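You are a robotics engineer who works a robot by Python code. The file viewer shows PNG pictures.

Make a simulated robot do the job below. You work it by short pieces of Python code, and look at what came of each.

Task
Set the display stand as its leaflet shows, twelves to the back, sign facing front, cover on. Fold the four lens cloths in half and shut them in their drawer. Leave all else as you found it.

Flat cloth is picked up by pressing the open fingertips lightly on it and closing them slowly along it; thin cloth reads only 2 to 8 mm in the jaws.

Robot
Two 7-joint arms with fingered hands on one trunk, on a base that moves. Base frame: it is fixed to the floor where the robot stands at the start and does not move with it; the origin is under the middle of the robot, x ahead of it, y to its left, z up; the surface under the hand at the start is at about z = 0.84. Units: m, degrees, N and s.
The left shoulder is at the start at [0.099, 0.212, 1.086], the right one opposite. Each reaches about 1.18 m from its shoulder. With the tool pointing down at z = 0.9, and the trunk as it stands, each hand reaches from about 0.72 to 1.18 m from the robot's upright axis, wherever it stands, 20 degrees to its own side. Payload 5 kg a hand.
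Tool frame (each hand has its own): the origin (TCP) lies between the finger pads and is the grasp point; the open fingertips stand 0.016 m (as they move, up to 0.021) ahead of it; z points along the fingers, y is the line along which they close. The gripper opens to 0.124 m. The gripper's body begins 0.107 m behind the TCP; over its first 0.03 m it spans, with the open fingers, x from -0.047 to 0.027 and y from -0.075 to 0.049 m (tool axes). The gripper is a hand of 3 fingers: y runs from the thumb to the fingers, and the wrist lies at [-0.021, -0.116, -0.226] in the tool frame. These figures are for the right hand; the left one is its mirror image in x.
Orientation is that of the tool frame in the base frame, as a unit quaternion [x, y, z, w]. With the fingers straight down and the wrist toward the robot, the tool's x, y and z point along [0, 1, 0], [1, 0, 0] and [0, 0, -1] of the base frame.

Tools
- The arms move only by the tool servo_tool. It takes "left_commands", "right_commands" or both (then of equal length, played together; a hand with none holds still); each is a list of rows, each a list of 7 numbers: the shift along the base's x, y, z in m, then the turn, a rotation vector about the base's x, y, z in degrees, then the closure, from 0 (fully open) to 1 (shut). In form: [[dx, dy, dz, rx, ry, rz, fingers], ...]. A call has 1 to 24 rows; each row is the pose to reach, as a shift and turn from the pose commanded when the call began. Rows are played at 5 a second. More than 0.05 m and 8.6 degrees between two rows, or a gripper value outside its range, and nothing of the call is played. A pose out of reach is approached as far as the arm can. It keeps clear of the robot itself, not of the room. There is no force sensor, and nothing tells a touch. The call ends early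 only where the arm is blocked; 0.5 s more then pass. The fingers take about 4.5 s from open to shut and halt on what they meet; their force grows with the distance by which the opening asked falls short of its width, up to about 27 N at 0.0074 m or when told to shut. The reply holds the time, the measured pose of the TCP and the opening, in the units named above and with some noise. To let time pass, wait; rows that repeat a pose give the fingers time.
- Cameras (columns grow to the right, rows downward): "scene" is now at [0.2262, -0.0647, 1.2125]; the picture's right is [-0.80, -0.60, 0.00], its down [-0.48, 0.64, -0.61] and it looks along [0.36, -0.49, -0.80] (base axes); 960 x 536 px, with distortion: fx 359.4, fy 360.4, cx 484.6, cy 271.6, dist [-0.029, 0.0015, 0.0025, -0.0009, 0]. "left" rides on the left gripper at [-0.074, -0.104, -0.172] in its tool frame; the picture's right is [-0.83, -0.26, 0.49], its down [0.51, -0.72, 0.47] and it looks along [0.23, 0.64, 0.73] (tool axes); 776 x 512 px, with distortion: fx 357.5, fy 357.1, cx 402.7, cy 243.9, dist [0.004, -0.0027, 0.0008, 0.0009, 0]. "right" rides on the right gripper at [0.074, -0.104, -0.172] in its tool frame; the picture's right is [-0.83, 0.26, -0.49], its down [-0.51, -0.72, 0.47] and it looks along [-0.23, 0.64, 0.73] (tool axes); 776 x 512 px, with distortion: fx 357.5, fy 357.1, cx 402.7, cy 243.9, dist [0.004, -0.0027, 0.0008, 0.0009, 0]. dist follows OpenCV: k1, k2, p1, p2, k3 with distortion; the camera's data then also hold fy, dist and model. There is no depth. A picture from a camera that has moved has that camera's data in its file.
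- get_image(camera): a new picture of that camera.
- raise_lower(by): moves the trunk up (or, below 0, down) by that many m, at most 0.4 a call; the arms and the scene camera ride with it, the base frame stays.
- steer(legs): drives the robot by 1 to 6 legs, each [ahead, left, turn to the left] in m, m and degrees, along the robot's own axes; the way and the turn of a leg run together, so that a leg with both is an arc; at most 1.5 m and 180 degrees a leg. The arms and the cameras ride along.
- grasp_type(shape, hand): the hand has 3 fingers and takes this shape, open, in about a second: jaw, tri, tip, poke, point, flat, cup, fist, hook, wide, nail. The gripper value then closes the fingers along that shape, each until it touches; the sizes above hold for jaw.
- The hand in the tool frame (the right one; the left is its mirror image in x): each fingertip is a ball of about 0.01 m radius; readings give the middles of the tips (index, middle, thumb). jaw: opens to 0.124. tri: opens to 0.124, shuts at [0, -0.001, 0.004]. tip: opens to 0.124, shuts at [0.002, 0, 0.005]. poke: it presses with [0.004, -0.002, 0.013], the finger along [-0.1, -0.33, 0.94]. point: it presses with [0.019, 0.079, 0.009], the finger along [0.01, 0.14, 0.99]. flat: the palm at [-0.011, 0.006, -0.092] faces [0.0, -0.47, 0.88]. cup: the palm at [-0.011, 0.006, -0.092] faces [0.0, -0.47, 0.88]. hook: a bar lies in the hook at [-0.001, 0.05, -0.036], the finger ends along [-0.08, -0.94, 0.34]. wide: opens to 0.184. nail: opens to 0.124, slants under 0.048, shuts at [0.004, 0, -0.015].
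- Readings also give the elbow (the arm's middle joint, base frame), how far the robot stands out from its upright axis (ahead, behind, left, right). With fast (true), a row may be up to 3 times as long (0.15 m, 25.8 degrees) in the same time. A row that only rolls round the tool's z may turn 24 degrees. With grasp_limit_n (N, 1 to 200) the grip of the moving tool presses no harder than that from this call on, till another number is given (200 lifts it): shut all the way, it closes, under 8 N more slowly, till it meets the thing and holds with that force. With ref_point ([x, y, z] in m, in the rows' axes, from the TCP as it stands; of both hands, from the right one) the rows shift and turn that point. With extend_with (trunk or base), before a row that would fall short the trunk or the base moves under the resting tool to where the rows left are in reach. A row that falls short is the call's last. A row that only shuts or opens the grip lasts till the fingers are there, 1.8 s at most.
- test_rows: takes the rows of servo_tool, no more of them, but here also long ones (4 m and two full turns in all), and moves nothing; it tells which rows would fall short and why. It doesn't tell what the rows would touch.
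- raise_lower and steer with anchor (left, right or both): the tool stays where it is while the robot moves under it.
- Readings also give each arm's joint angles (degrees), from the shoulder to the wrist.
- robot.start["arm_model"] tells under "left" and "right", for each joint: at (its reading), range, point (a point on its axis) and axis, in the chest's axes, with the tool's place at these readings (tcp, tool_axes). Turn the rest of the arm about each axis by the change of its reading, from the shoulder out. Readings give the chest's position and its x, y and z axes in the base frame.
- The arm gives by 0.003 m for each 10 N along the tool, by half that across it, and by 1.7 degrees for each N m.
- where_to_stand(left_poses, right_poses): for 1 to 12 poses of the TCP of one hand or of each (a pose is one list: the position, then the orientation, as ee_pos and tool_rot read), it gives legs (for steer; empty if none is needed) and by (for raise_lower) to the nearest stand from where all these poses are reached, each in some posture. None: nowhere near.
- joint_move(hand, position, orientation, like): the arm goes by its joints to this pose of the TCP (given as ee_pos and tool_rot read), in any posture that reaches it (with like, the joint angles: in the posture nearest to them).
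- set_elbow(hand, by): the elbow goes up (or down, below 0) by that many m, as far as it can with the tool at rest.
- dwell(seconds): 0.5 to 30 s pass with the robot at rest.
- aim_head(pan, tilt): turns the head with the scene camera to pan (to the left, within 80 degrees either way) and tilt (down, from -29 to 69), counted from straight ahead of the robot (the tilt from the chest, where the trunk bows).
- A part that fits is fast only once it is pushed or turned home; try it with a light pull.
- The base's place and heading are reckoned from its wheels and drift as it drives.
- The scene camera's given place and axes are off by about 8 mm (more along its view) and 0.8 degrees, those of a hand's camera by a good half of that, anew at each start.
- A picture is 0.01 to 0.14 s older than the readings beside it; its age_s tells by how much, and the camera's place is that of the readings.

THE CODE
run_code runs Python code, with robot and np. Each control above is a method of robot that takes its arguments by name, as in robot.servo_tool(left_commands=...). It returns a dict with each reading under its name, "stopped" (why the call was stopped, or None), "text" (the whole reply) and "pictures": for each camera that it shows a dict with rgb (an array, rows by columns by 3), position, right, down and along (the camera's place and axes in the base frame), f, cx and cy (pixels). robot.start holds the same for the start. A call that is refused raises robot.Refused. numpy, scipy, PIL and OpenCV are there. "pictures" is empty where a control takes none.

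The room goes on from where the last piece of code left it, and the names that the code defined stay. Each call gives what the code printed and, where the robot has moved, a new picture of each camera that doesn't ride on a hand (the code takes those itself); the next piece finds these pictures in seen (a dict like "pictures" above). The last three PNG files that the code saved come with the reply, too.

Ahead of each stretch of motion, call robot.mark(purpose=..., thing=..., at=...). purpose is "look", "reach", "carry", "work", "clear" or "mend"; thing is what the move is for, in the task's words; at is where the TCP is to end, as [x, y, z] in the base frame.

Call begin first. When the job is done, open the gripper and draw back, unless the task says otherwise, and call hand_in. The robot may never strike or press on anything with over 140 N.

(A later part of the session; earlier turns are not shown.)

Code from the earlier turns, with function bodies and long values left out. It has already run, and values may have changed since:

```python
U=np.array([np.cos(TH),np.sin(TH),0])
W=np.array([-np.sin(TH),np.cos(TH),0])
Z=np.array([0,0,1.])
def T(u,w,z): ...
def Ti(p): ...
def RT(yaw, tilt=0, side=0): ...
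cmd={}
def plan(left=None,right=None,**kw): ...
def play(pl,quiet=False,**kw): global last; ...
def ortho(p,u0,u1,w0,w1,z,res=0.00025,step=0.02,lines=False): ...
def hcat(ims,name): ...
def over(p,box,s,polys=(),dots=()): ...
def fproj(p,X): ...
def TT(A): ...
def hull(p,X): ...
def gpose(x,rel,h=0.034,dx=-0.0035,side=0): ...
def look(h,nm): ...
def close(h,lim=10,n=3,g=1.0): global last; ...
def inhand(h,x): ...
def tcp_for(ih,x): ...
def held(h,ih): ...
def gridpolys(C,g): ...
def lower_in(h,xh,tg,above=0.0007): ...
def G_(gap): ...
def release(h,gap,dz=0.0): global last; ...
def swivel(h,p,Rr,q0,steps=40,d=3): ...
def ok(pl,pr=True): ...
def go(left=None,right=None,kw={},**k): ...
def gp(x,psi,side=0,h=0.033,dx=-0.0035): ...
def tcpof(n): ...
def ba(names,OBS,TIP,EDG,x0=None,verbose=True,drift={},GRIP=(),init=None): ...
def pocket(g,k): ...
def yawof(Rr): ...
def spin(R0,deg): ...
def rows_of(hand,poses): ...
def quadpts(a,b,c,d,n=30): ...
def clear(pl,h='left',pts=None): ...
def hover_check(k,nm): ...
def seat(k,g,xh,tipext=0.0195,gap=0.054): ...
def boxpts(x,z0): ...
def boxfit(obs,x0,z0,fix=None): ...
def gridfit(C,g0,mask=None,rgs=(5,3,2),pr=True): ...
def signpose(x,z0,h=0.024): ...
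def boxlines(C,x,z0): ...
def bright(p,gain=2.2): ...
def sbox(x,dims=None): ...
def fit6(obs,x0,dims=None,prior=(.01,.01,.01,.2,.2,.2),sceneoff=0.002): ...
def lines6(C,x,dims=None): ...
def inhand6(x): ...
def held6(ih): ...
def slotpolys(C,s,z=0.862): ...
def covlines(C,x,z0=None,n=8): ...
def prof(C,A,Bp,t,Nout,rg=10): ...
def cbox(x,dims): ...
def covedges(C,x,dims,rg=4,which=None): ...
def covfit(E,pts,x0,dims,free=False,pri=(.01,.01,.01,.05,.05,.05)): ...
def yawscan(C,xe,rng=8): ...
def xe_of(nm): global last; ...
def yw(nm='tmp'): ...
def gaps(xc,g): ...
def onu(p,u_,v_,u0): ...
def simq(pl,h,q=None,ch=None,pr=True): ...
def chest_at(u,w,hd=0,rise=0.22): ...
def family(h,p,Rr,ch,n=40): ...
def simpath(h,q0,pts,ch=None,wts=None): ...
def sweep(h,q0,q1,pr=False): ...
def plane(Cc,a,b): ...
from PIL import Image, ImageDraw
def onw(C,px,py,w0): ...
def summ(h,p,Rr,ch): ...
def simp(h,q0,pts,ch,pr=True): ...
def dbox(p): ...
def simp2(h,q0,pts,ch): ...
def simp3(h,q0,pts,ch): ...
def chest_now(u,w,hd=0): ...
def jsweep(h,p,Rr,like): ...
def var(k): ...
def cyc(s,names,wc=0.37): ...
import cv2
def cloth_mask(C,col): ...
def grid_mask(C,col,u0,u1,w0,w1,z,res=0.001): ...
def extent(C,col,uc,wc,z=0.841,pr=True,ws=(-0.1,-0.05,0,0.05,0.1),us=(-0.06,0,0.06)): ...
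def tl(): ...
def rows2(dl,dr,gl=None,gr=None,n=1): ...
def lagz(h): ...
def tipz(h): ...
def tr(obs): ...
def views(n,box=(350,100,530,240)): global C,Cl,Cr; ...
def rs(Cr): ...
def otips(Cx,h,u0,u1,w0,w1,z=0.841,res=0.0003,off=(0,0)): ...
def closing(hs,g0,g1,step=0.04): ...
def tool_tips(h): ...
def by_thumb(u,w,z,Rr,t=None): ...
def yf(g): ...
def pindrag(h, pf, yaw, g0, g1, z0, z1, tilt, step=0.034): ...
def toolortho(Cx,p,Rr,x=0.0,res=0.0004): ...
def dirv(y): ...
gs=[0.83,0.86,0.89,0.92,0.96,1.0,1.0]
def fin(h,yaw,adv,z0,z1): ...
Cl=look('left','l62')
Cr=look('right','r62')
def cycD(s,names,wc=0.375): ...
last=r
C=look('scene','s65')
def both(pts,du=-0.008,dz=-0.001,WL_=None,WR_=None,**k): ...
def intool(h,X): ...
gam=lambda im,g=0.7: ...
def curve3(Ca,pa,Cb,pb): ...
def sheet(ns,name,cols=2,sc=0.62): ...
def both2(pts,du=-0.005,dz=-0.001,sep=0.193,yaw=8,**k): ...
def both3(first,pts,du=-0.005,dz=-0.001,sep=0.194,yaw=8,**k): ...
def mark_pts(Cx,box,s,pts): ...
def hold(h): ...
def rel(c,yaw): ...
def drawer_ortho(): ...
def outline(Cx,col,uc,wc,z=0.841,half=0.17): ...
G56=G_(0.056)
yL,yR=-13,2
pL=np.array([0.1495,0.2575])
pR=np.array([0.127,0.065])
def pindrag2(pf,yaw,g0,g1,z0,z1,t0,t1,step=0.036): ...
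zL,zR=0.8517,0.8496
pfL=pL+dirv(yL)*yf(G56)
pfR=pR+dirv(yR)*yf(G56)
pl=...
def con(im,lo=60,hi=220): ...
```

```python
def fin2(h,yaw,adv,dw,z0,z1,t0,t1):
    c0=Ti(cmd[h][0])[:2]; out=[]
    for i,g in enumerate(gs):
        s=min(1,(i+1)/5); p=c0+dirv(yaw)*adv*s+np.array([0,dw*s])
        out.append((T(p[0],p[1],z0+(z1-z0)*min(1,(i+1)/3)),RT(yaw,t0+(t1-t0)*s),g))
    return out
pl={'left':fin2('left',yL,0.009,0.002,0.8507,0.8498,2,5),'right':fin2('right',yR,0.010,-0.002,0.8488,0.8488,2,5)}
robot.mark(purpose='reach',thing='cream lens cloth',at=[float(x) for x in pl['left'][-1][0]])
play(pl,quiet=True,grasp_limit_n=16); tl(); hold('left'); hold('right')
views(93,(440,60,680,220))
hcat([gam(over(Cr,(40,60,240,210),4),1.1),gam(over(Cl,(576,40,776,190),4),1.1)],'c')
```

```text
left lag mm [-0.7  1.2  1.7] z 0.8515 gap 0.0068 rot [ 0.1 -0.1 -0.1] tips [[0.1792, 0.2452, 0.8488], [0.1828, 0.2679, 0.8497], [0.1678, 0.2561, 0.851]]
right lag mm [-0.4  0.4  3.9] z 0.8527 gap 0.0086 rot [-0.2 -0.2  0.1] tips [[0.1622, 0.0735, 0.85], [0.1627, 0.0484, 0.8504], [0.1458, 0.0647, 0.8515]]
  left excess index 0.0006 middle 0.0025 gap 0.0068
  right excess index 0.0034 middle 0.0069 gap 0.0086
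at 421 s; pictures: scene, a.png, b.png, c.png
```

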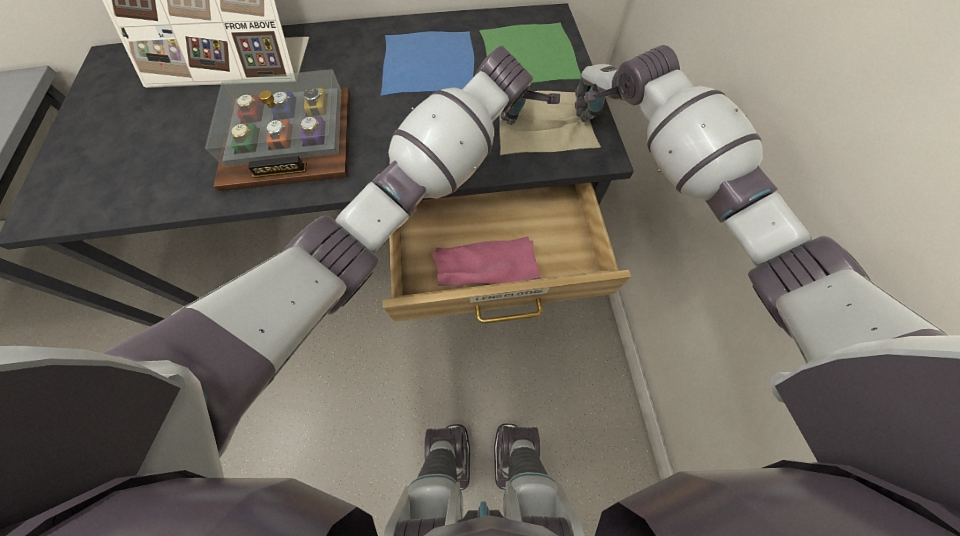

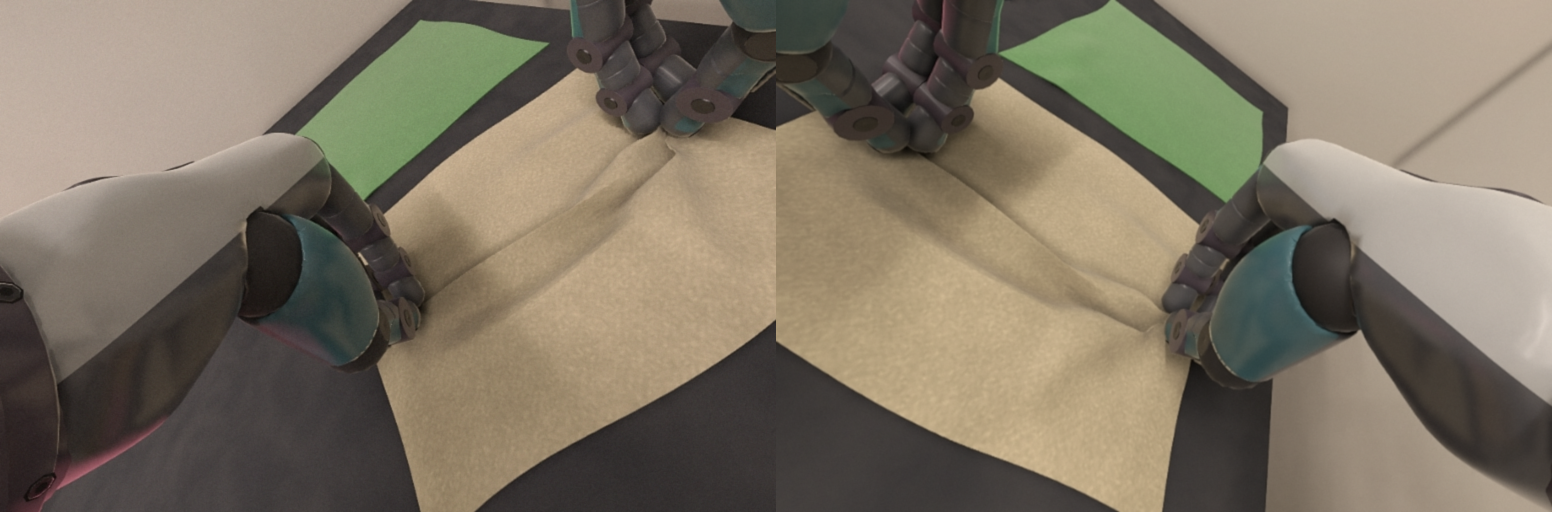

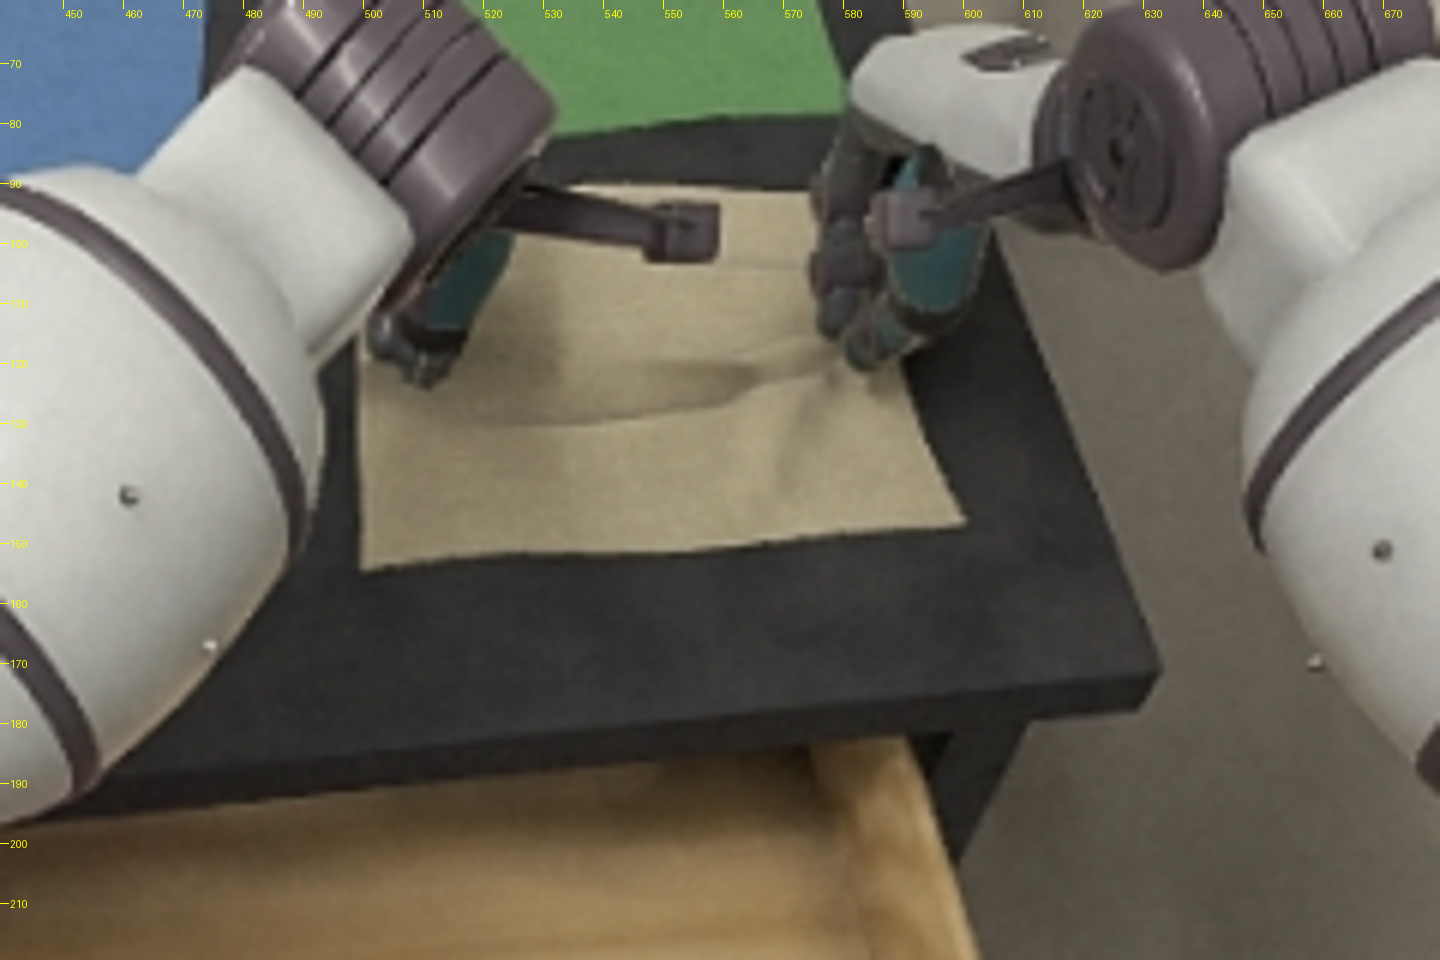

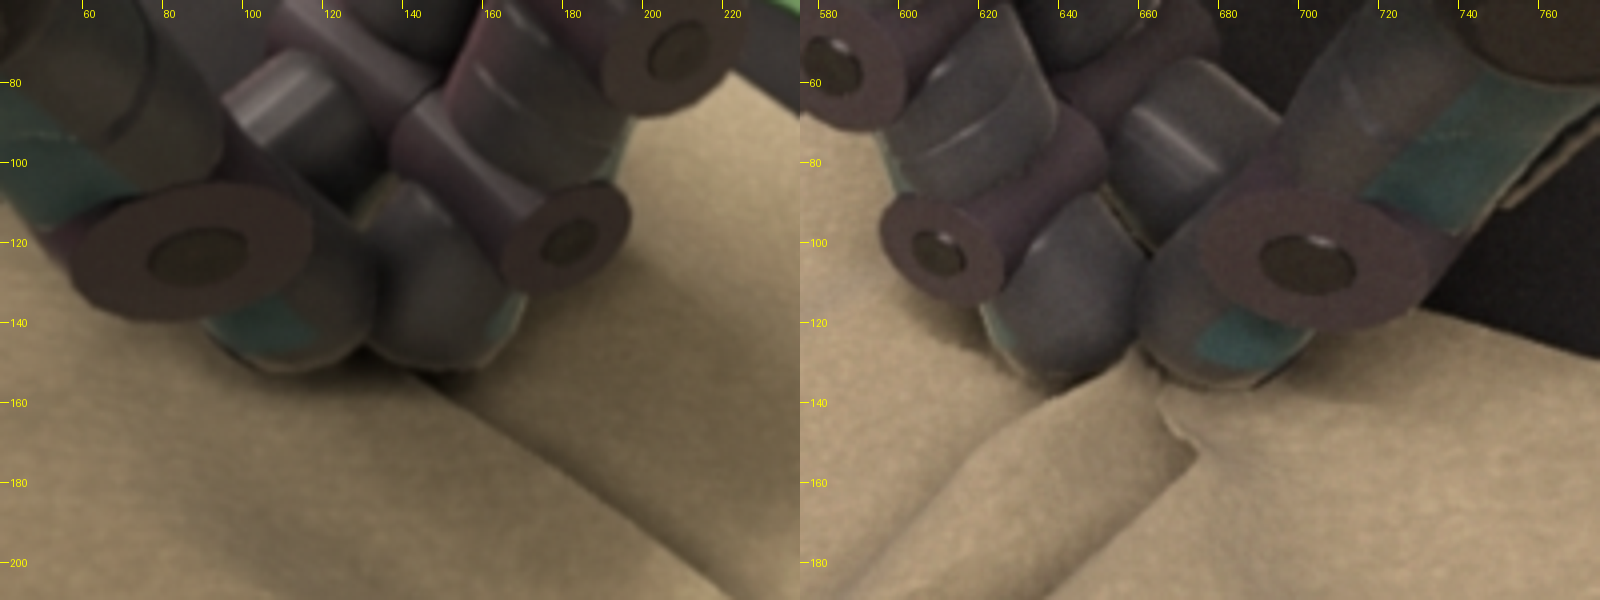

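```python
pl=rows2(0.025*Z,0.025*Z,n=3)
robot.mark(purpose='carry',thing='cream lens cloth',at=[float(x) for x in pl['left'][-1][0]])
play(pl,quiet=True); tl(); hold('left'); hold('right')
views(94,(440,60,680,220))
hcat([gam(over(Cr,(40,60,280,250),4),1.1),gam(over(Cl,(576,40,776,230),4),1.1)],'c')
```

```text
left lag mm [-0.3  1.6  0.3] z 0.8751 gap 0.0 rot [ 0.1 -0.1 -0.1] tips [[0.1806, 0.2451, 0.871], [0.1828, 0.2684, 0.8719], [0.1631, 0.2578, 0.8716]]
right lag mm [-0.2  0.3  1.4] z 0.8752 gap 0.005 rot [-0.2 -0.2  0.1] tips [[0.1593, 0.0722, 0.8722], [0.1606, 0.049, 0.8735], [0.1477, 0.0632, 0.8747]]
  left excess index 0.0063 middle 0.0058 gap 0.0000
  right excess index -0.0003 middle 0.0026 gap 0.0050
at 422 s; pictures: scene, a.png, b.png, c.png
```

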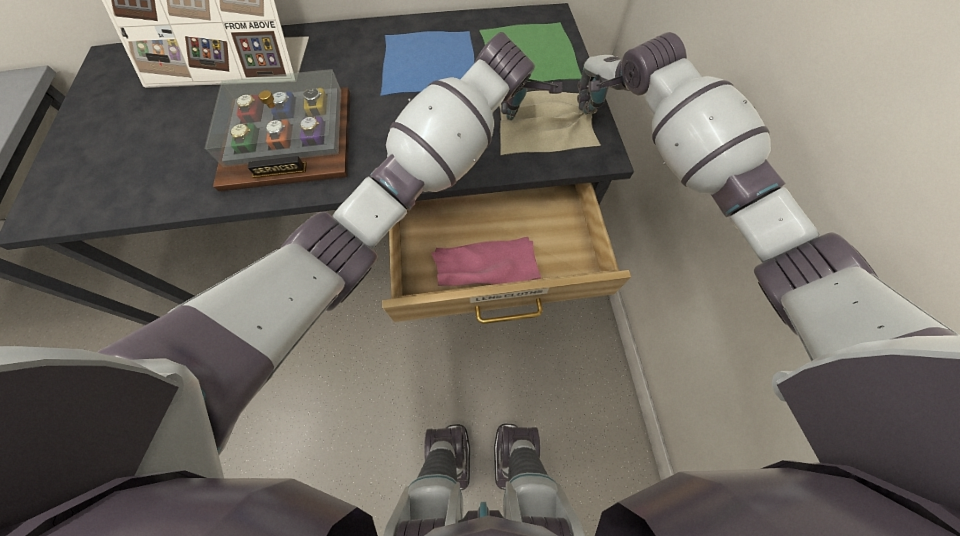

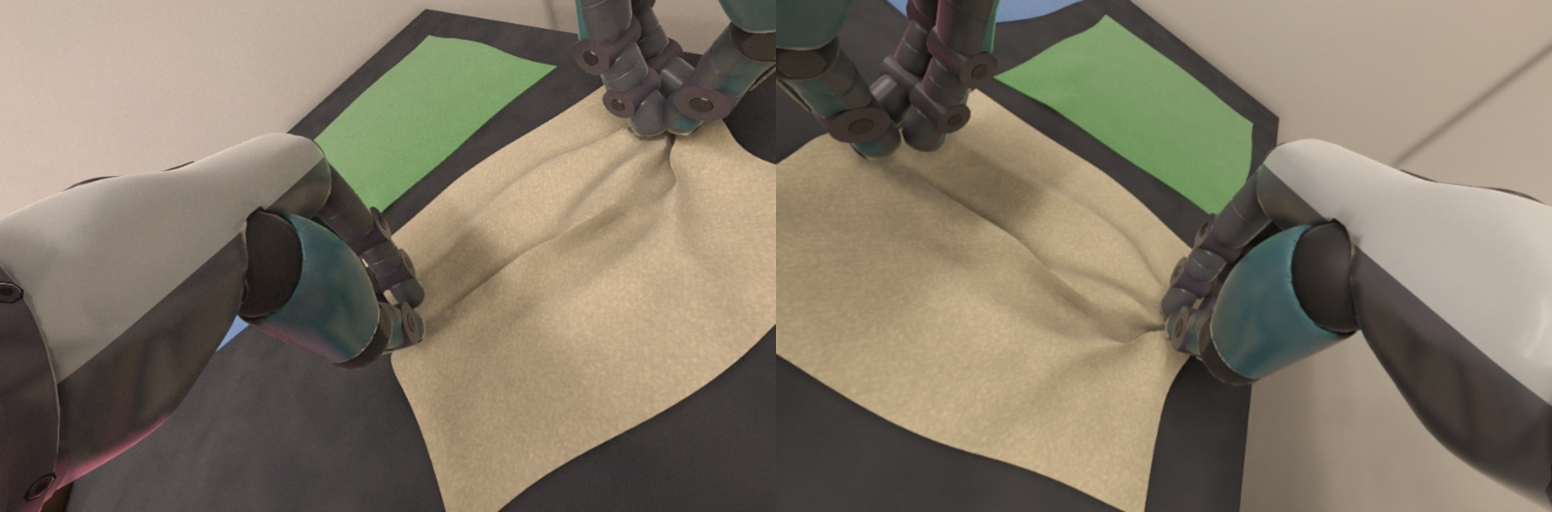

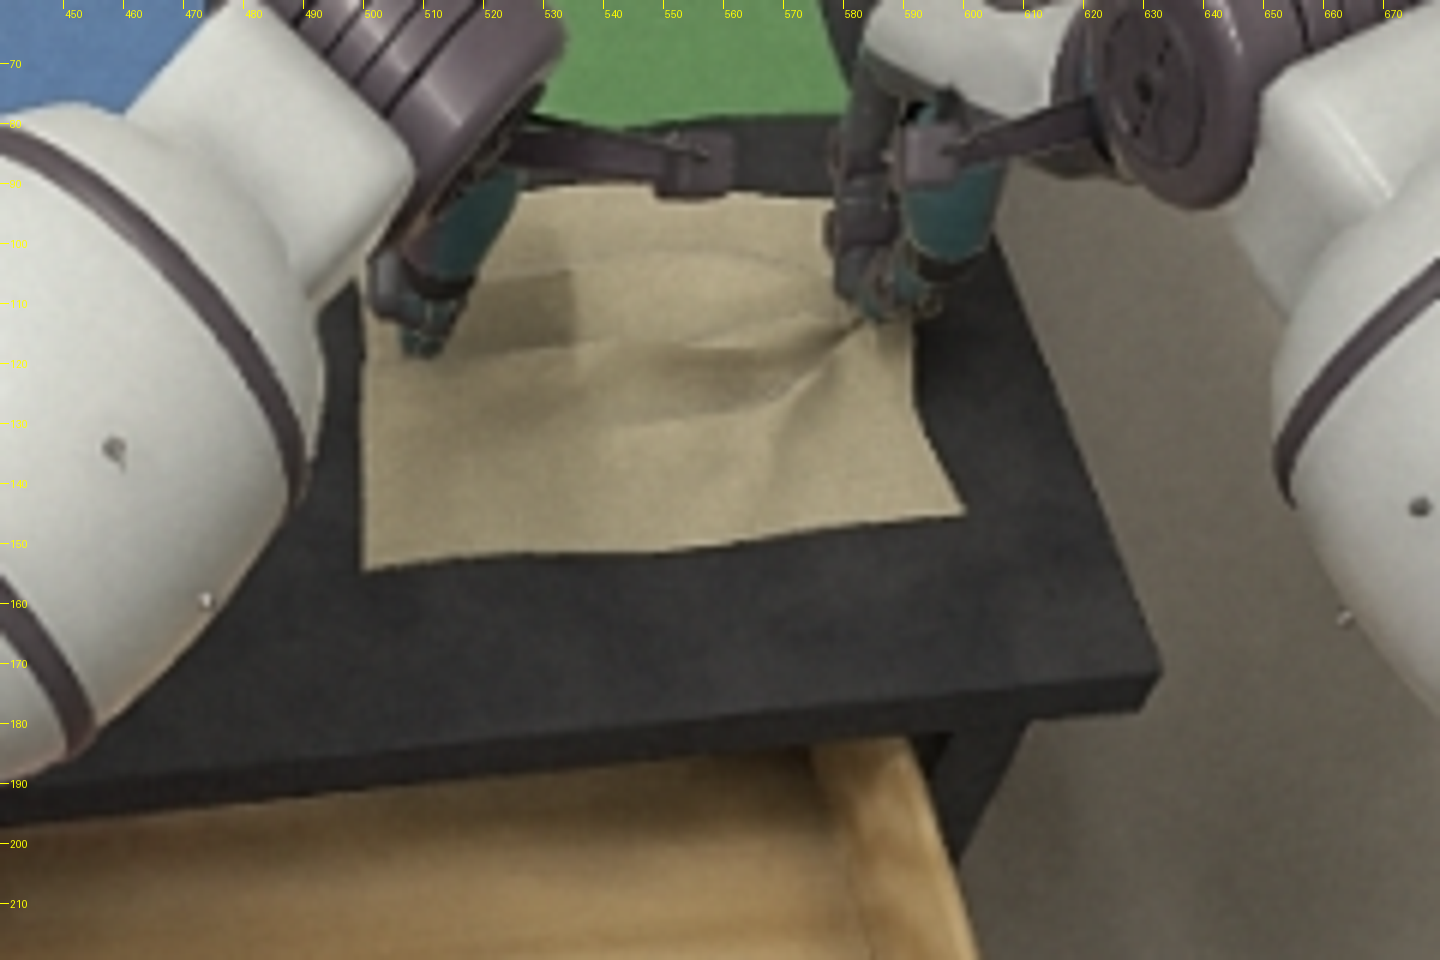

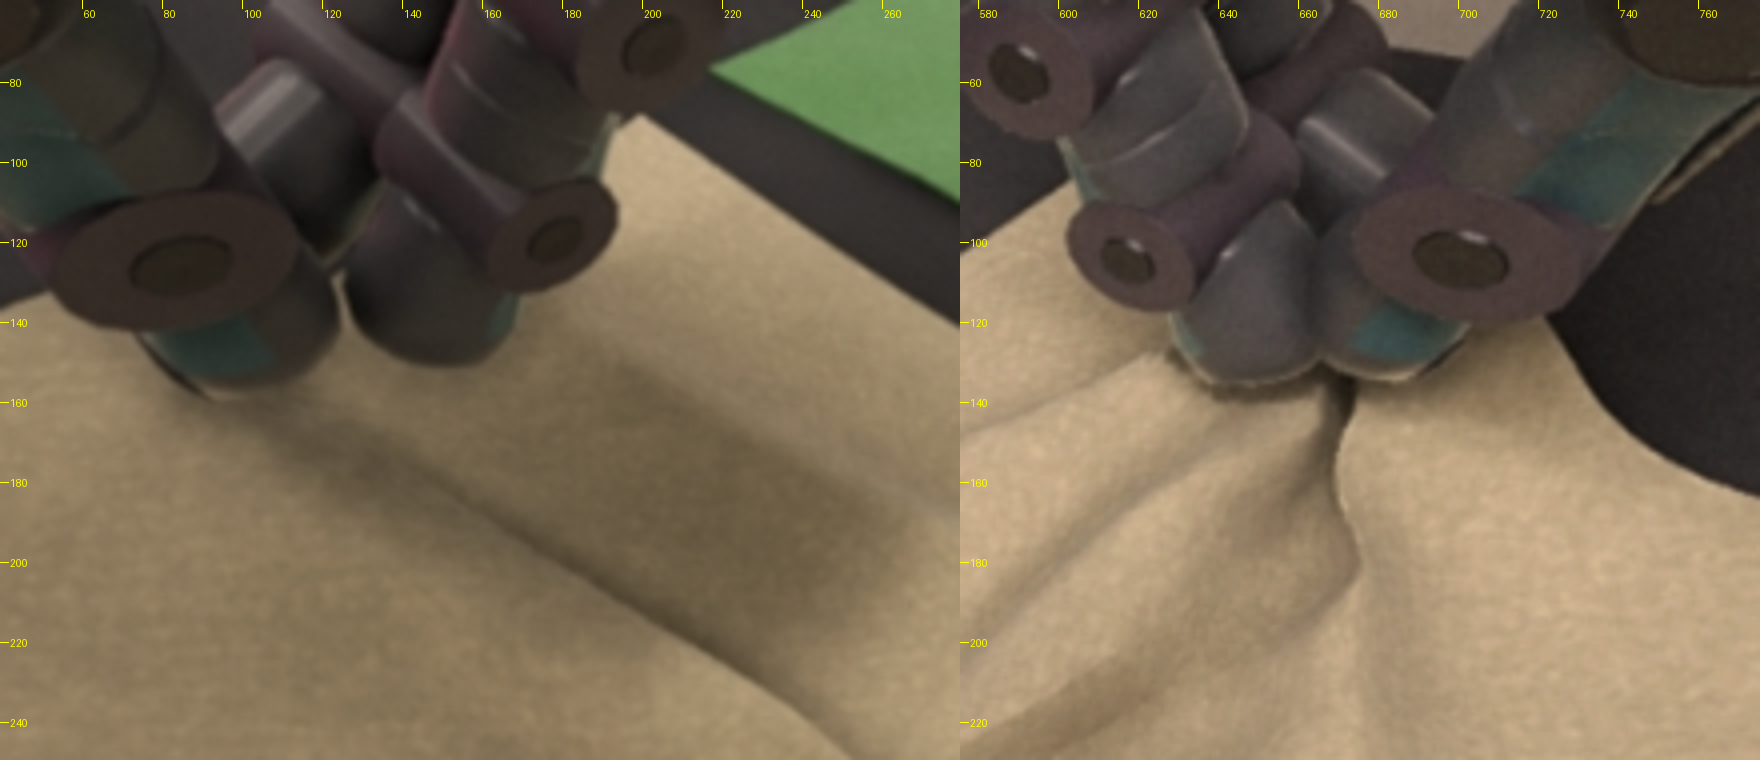

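```python
from scipy.ndimage import gaussian_filter, uniform_filter
def ogray(Cx,box,z,res):
    a=np.asarray(ortho(Cx,*box,z,res=res,step=0),float).mean(2); v=a>2
    hp=gaussian_filter(a,0.6)-gaussian_filter(a,4)
    return hp*v
def ncc(a,b,s):
    return gaussian_filter(a*b,s)/np.sqrt(gaussian_filter(a*a,s)*gaussian_filter(b*b,s)+1e-6)
def shifted(Cx,du,dw):
    d=dict(Cx); d['position']=np.array(Cx['position'])+du*U+dw*W; return d
# calibrate on the flat near half
box=(0.075,0.11,0.13,0.22); res=0.0004
A=ogray(Cl,box,0.842,res); best=[]
for du in np.arange(0.002,0.0101,0.0005):
    for dw in np.arange(0.0,0.0101,0.0005):
        B=ogray(shifted(Cr,du,dw),box,0.842,res); best.append(((A*B).sum()/np.sqrt((A*A).sum()*(B*B).sum()),du,dw))
best.sort(reverse=True); print(best[:4])
```

```text
[(np.float64(0.5604392406906015), np.float64(0.006500000000000001), np.float64(0.008)), (np.float64(0.5241343297301532), np.float64(0.006), np.float64(0.008)), (np.float64(0.5006628718490661), np.float64(0.006500000000000001), np.float64(0.0085)), (np.float64(0.44010951468316295), np.float64(0.006), np.float64(0.0085))]
at 422 s; pictures: none, as the robot has not moved
```

```python
import matplotlib; matplotlib.use('Agg')
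```

```text
Traceback (most recent call last):
  File "code233", line 2, in <module>
    import matplotlib; matplotlib.use('Agg')
    ^^^^^^^^^^^^^^^^^
ModuleNotFoundError: No module named 'matplotlib'
at 422 s; pictures: none, as the robot has not moved
```

```python
def sweep(Ca,Cb,box,zs,res=0.0005,s=5):
    S=np.array([ncc(ogray(Ca,box,z,res),ogray(Cb,box,z,res),s) for z in zs])
    S=gaussian_filter(S,(0.5,0,0)); k=S.argmax(0); return np.array(zs)[k],S.max(0)
def show_h(H,Q,box,z0,z1,res=0.0005,thr=0.3,sc=2):
    im=cv2.applyColorMap((np.clip((H-z0)/(z1-z0),0,1)*255).astype('u1'),cv2.COLORMAP_TURBO)[...,::-1].copy(); im[Q<thr]=0
    im=Image.fromarray(im).resize((im.shape[1]*sc,im.shape[0]*sc),Image.NEAREST); d=ImageDraw.Draw(im); u0,u1,w0,w1=box; r=res/sc
    for u in np.arange(np.ceil(u0/0.02)*0.02,u1,0.02): d.line([(0,(u1-u)/r),(10,(u1-u)/r)],fill='white'); d.text((12,(u1-u)/r-5),'%.2f'%u,fill='white')
    for w in np.arange(np.ceil(w0/0.02)*0.02,w1,0.02): d.line([((w1-w)/r,0),((w1-w)/r,10)],fill='white'); d.text(((w1-w)/r+2,12),'%.2f'%w,fill='white')
    return im
box=(0.05,0.29,0.03,0.31); Cb=shifted(Cr,0.0065,0.008)
H,Q=sweep(Cl,Cb,box,np.arange(0.838,0.885,0.001))
show_h(H,Q,box,0.838,0.878).save('a.png')
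def prof(H,Q,box,w,res=0.0005):
    j=int((box[3]-w)/res); out=[]
    for u in np.arange(box[0]+0.01,box[1],0.01):
        i=int((box[1]-u)/res); h=H[i-3:i+4,j-6:j+7]; q=Q[i-3:i+4,j-6:j+7]
        out.append('%.2f:%s'%(u,'%.0f'%((np.median(h)-0.84)*1000) if q.mean()>0.3 else '-'))
    print('w',w,' '.join(out))
for w in (0.275,0.26,0.245,0.23,0.2,0.16,0.12): prof(H,Q,box,w)
hcat([otips(Cl,'left',0.03,0.30,0.15,0.33,res=0.0003),ortho(Cb,0.03,0.30,0.15,0.33,0.841,res=0.0003)],'b')
```

```text
w 0.275 0.06:- 0.07:- 0.08:- 0.09:- 0.10:- 0.11:- 0.12:- 0.13:- 0.14:10 0.15:15 0.16:- 0.17:- 0.18:- 0.19:- 0.20:- 0.21:- 0.22:- 0.23:24 0.24:42 0.25:38 0.26:- 0.27:45 0.28:-
w 0.26 0.06:- 0.07:- 0.08:- 0.09:- 0.10:- 0.11:- 0.12:- 0.13:44 0.14:10 0.15:16 0.16:23 0.17:- 0.18:41 0.19:- 0.20:12 0.21:- 0.22:-2 0.23:- 0.24:40 0.25:39 0.26:14 0.27:- 0.28:-
w 0.245 0.06:- 0.07:- 0.08:- 0.09:- 0.10:- 0.11:1 0.12:2 0.13:4 0.14:11 0.15:25 0.16:31 0.17:7 0.18:4 0.19:- 0.20:-1 0.21:31 0.22:- 0.23:- 0.24:- 0.25:21 0.26:12 0.27:5 0.28:-
w 0.23 0.06:- 0.07:- 0.08:- 0.09:1 0.10:1 0.11:2 0.12:2 0.13:3 0.14:11 0.15:18 0.16:25 0.17:8 0.18:4 0.19:6 0.20:9 0.21:10 0.22:42 0.23:34 0.24:26 0.25:17 0.26:8 0.27:2 0.28:-2
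w 0.2 0.06:5 0.07:3 0.08:1 0.09:1 0.10:1 0.11:3 0.12:5 0.13:6 0.14:45 0.15:35 0.16:20 0.17:7 0.18:-2 0.19:5 0.20:11 0.21:45 0.22:41 0.23:33 0.24:28 0.25:37 0.26:31 0.27:23 0.28:16
w 0.16 0.06:34 0.07:1 0.08:2 0.09:2 0.10:2 0.11:4 0.12:10 0.13:8 0.14:5 0.15:21 0.16:16 0.17:6 0.18:7 0.19:11 0.20:13 0.21:15 0.22:7 0.23:5 0.24:45 0.25:43 0.26:29 0.27:21 0.28:0
w 0.12 0.06:- 0.07:- 0.08:- 0.09:4 0.10:- 0.11:11 0.12:23 0.13:- 0.14:45 0.15:44 0.16:30 0.17:16 0.18:21 0.19:24 0.20:20 0.21:13 0.22:5 0.23:-2 0.24:45 0.25:37 0.26:-2 0.27:22 0.28:15
at 422 s; pictures: a.png, b.png
```

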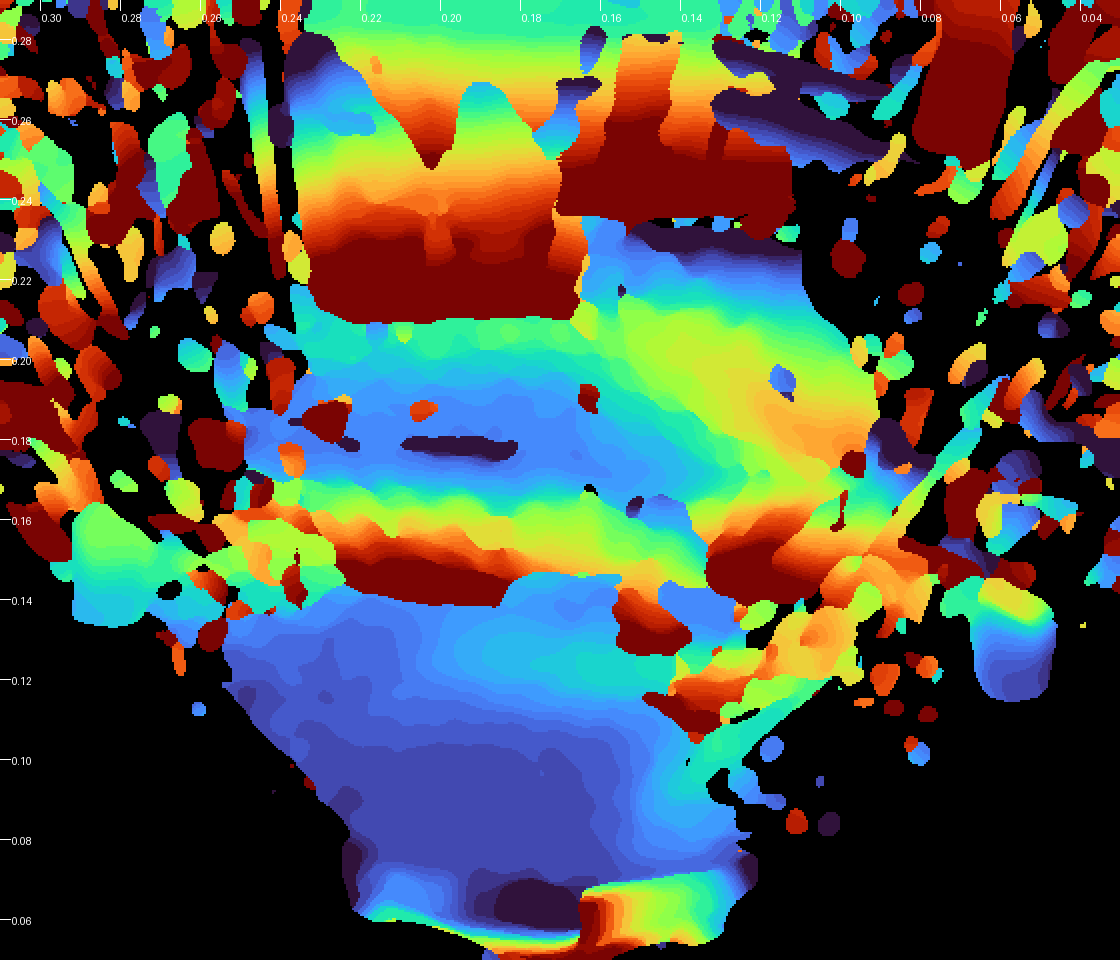

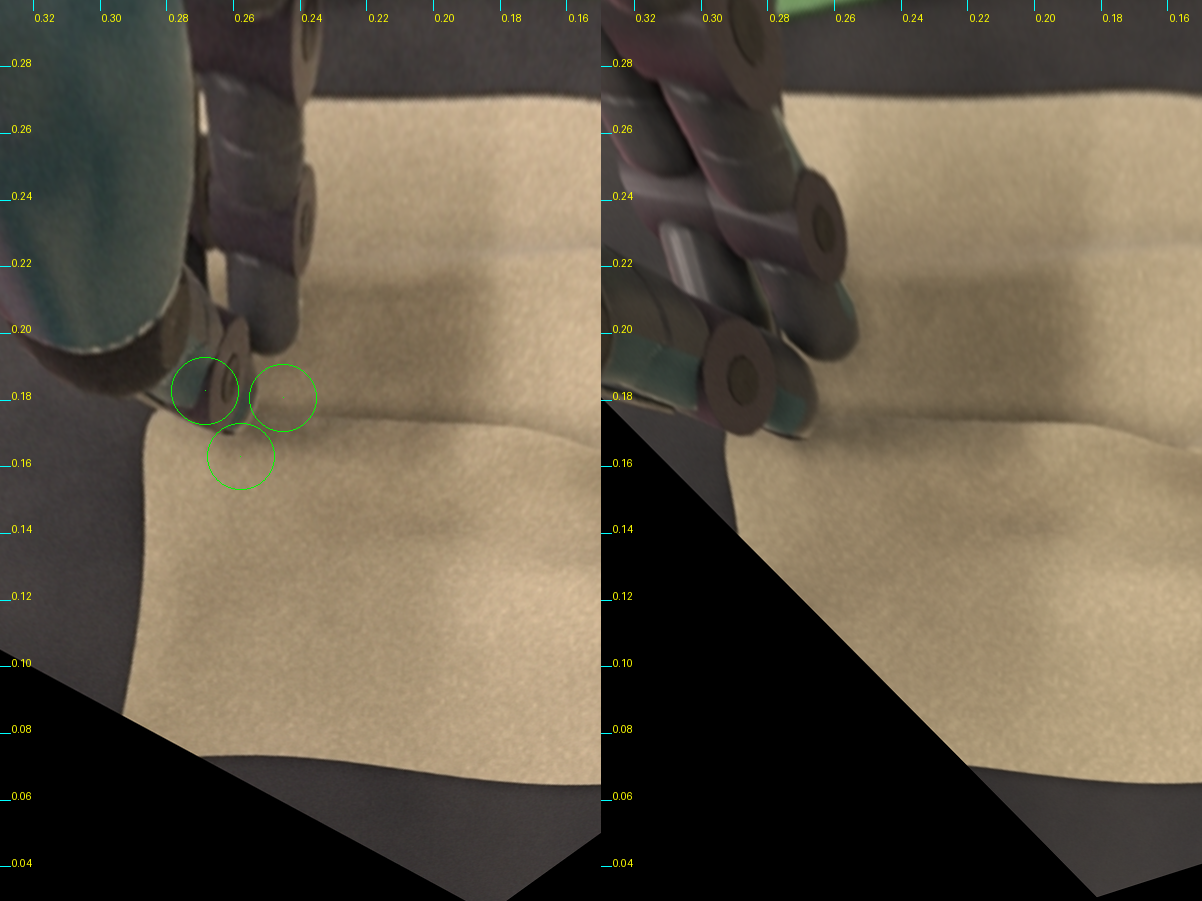

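```python
G53=G_(0.053); G98=G_(0.098)
p0=np.array([0.1525,0.2575]); pf=p0+dirv(yL)*yf(G53)
cr=cmd['right'][0]
pl=plan([dict(p=T(0.16,0.2575,0.879),R=RT(yL,1.5),g=0.72,n=5.5),dict(p=T(*p0,0.868),g=G53,n=3.5),dict(p=T(*p0,0.8515),n=2.5)],
        [dict(p=cr+0.012*Z,R=RT(yR,1),n=8),dict(n=3.5)],smooth=0.4)
print(len(pl['left']))
robot.mark(purpose='mend',thing='cream lens cloth',at=[float(x) for x in pl['left'][-1][0]])
play(pl,quiet=True); tl()
```

```text
13
left lag mm [-0.4  1.4  3.2] z 0.8547 gap 0.0518 rot [ 0.1 -0.1 -0.1] tips [[0.1852, 0.2418, 0.8501], [0.1909, 0.2666, 0.8514], [0.1173, 0.2681, 0.8504]]
right lag mm [-0.9  0.8  1.5] z 0.8873 gap 0.0 rot [ 0.1 -0.3  0. ] tips [[0.1572, 0.0737, 0.8815], [0.156, 0.0498, 0.8827], [0.1439, 0.0634, 0.8831]]
at 425 s; pictures: scene
```

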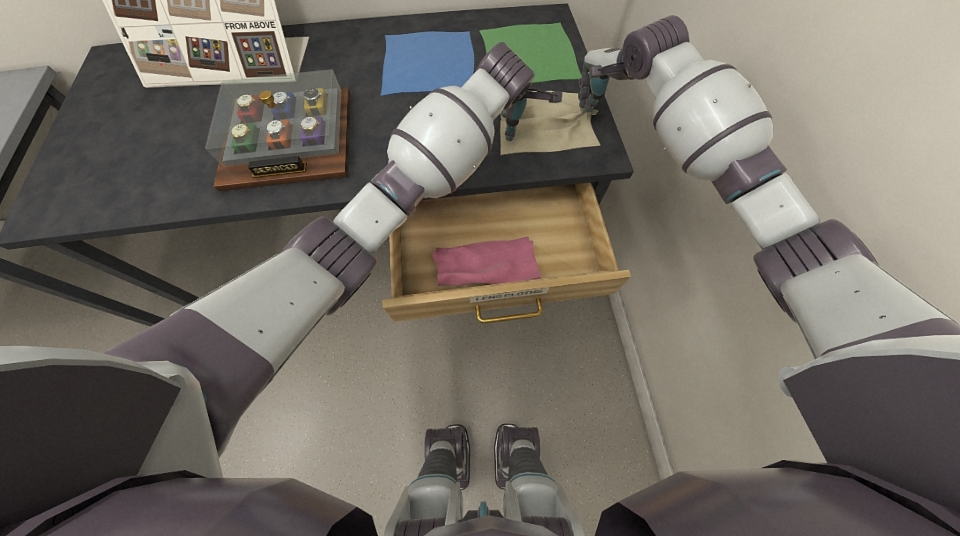

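```python
views(95,(440,60,680,220))
Cb=shifted(Cr,0.0065,0.008)
hcat([otips(Cl,'left',0.0,0.30,0.0,0.33,res=0.0004),otips(Cr,'right',0.0,0.30,0.0,0.33,res=0.0004)],'c')
print(last['text'][:1500])
```

```text
t: 425.0
left_ee_pos: [0.5304, -0.5491, 0.8547]
left_tool_rot: [0.866, 0.501, 0.008, 0.011]
left_finger_gap: 0.0518
left_shape: jaw
left_fingertips: [[-0.0092, 0.036, 0.0055], [0.0163, 0.036, 0.0043], [0.0011, -0.0361, 0.0033]]
left_joint angles: [46.2, 6.1, -44.4, 76.6, 7.1, -70.6, 38.3]
left_elbow: [0.2441, -0.0751, 1.02]
right_ee_pos: [0.4726, -0.7346, 0.8873]
right_tool_rot: [0.792, 0.61, 0.008, 0.008]
right_finger_gap: 0.0
right_shape: jaw
right_fingertips: [[0.0088, 0.007, 0.006], [-0.015, 0.005, 0.0047], [-0.001, -0.0066, 0.0041]]
right_joint angles: [46.0, 34.3, -37.1, 81.3, 37.4, -60.4, 16.1]
right_elbow: [-0.0899, -0.6929, 1.076]
left joints allow a turn about the tool's z of: [110.0, -60.0]
right joints allow a turn about the tool's z of: [80.0, -100.0]
trunk travel left (down, up): [-0.56, 0.003]
robot x, y, heading: [-0.1505, -0.1537, -25.0]
stands out: [0.87, 0.26, 0.33, 0.56]
chest position: [-0.1639, -0.1477, 1.3791]
chest axes: [[0.8994, -0.4176, -0.1293], [0.4212, 0.907, -0.0001], [0.1173, -0.0544, 0.9916]]
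head pan, tilt: [0.0, 65.9]
at 427 s; pictures: a.png, b.png, c.png
```

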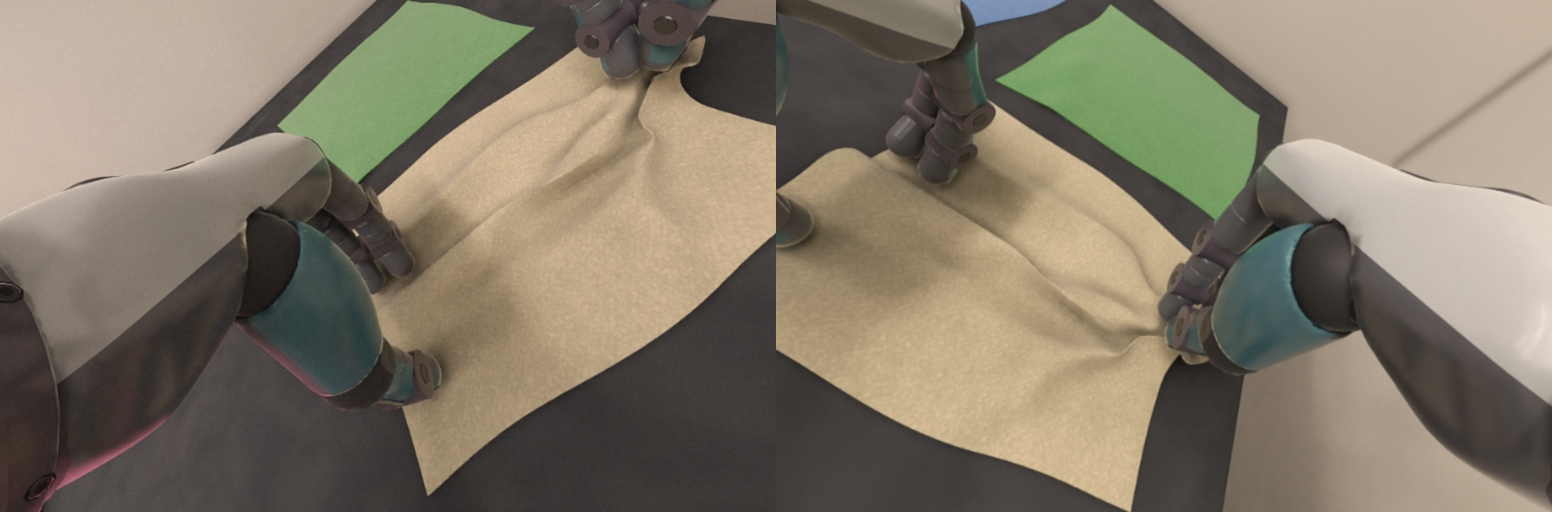

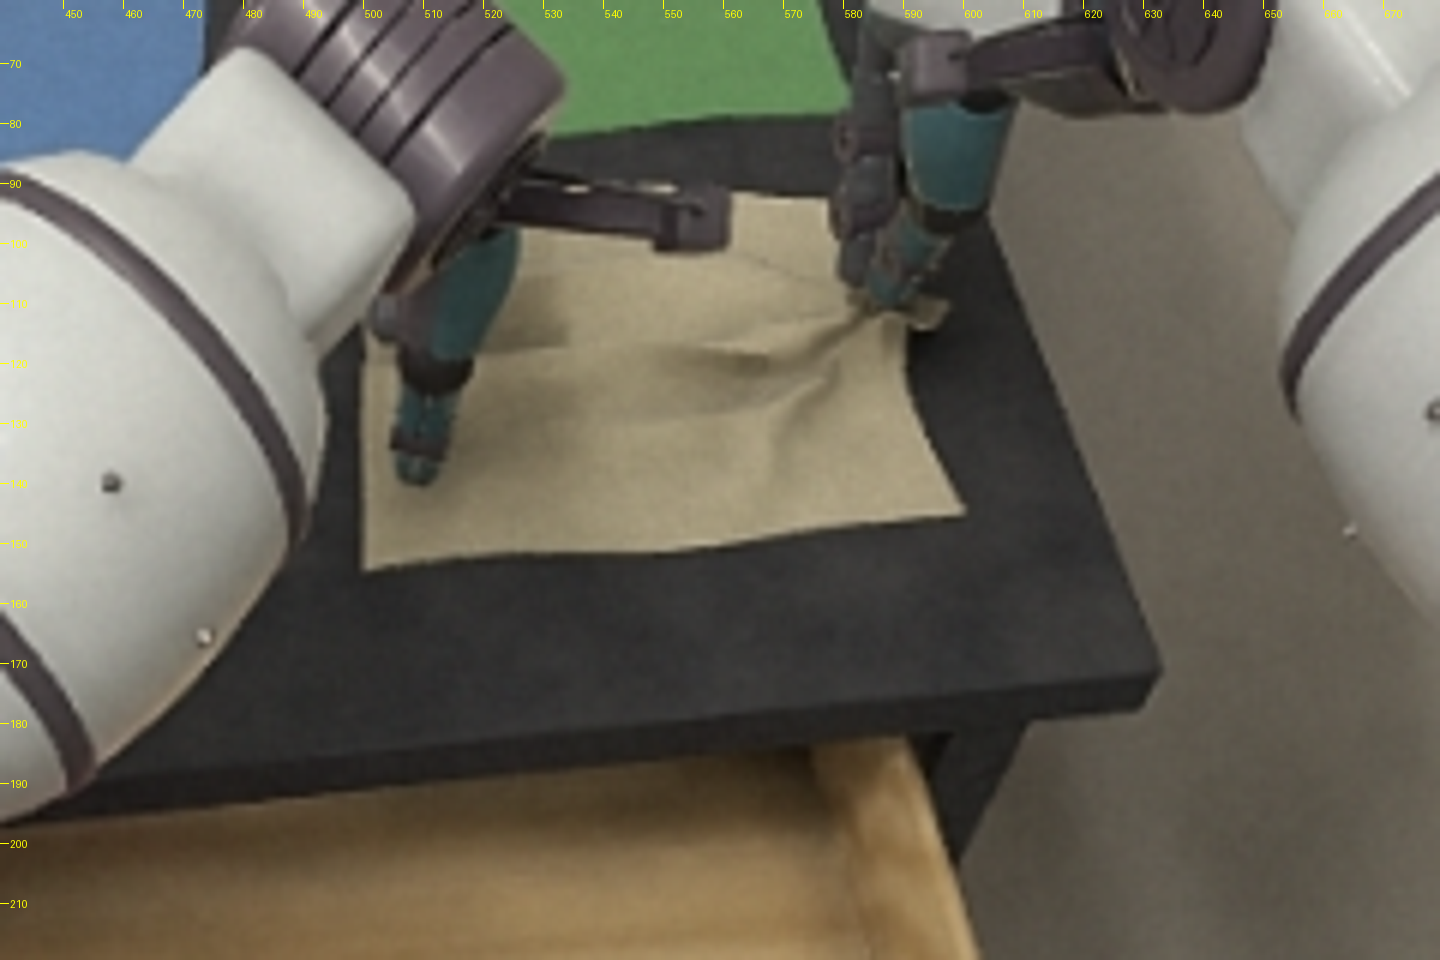

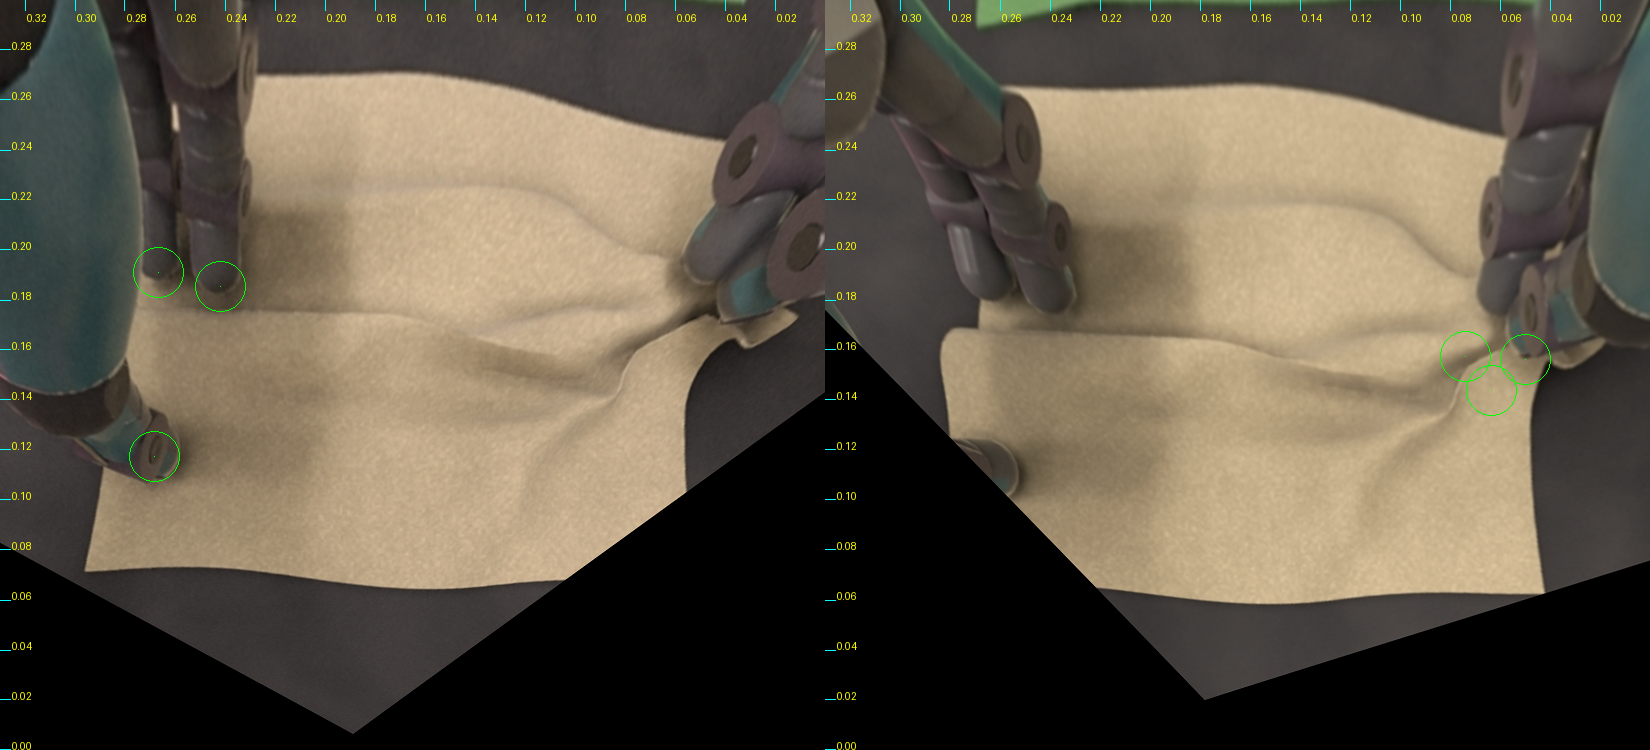

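```python
con(over(Cr,(0,90,240,260),7),40,220).save('a.png')
con(over(Cl,(560,20,776,220),7),40,220).save('b.png')
def wplane(Cx,w,u0,u1,z0,z1,res=0.0001):
    us=np.arange(u0,u1,res); zs=np.arange(z1,z0,-res); ZZ,UU=np.meshgrid(zs,us,indexing='ij')
    X=TT(np.stack([UU.ravel(),np.full(UU.size,w),ZZ.ravel()],1)); px=fproj(Cx,X)
    im=Image.fromarray(cv2.remap(Cx['rgb'],px[:,0].reshape(UU.shape).astype('f4'),px[:,1].reshape(UU.shape).astype('f4'),cv2.INTER_CUBIC)); d=ImageDraw.Draw(im)
    for u in np.arange(np.ceil(u0/0.01)*0.01,u1,0.01): d.line([((u-u0)/res,0),((u-u0)/res,12)],fill='cyan'); d.text(((u-u0)/res+2,12),'%.2f'%u,fill='yellow')
    for z in np.arange(np.ceil(z0/0.01)*0.01,z1,0.01): d.line([(0,(z1-z)/res),(12,(z1-z)/res)],fill='cyan'); d.text((14,(z1-z)/res-5),'%.2f'%z,fill='yellow')
    return im
wplane(Cb,0.284,0.10,0.24,0.825,0.885).save('c.png')
```

```text
at 427 s; pictures: a.png, b.png, c.png
```

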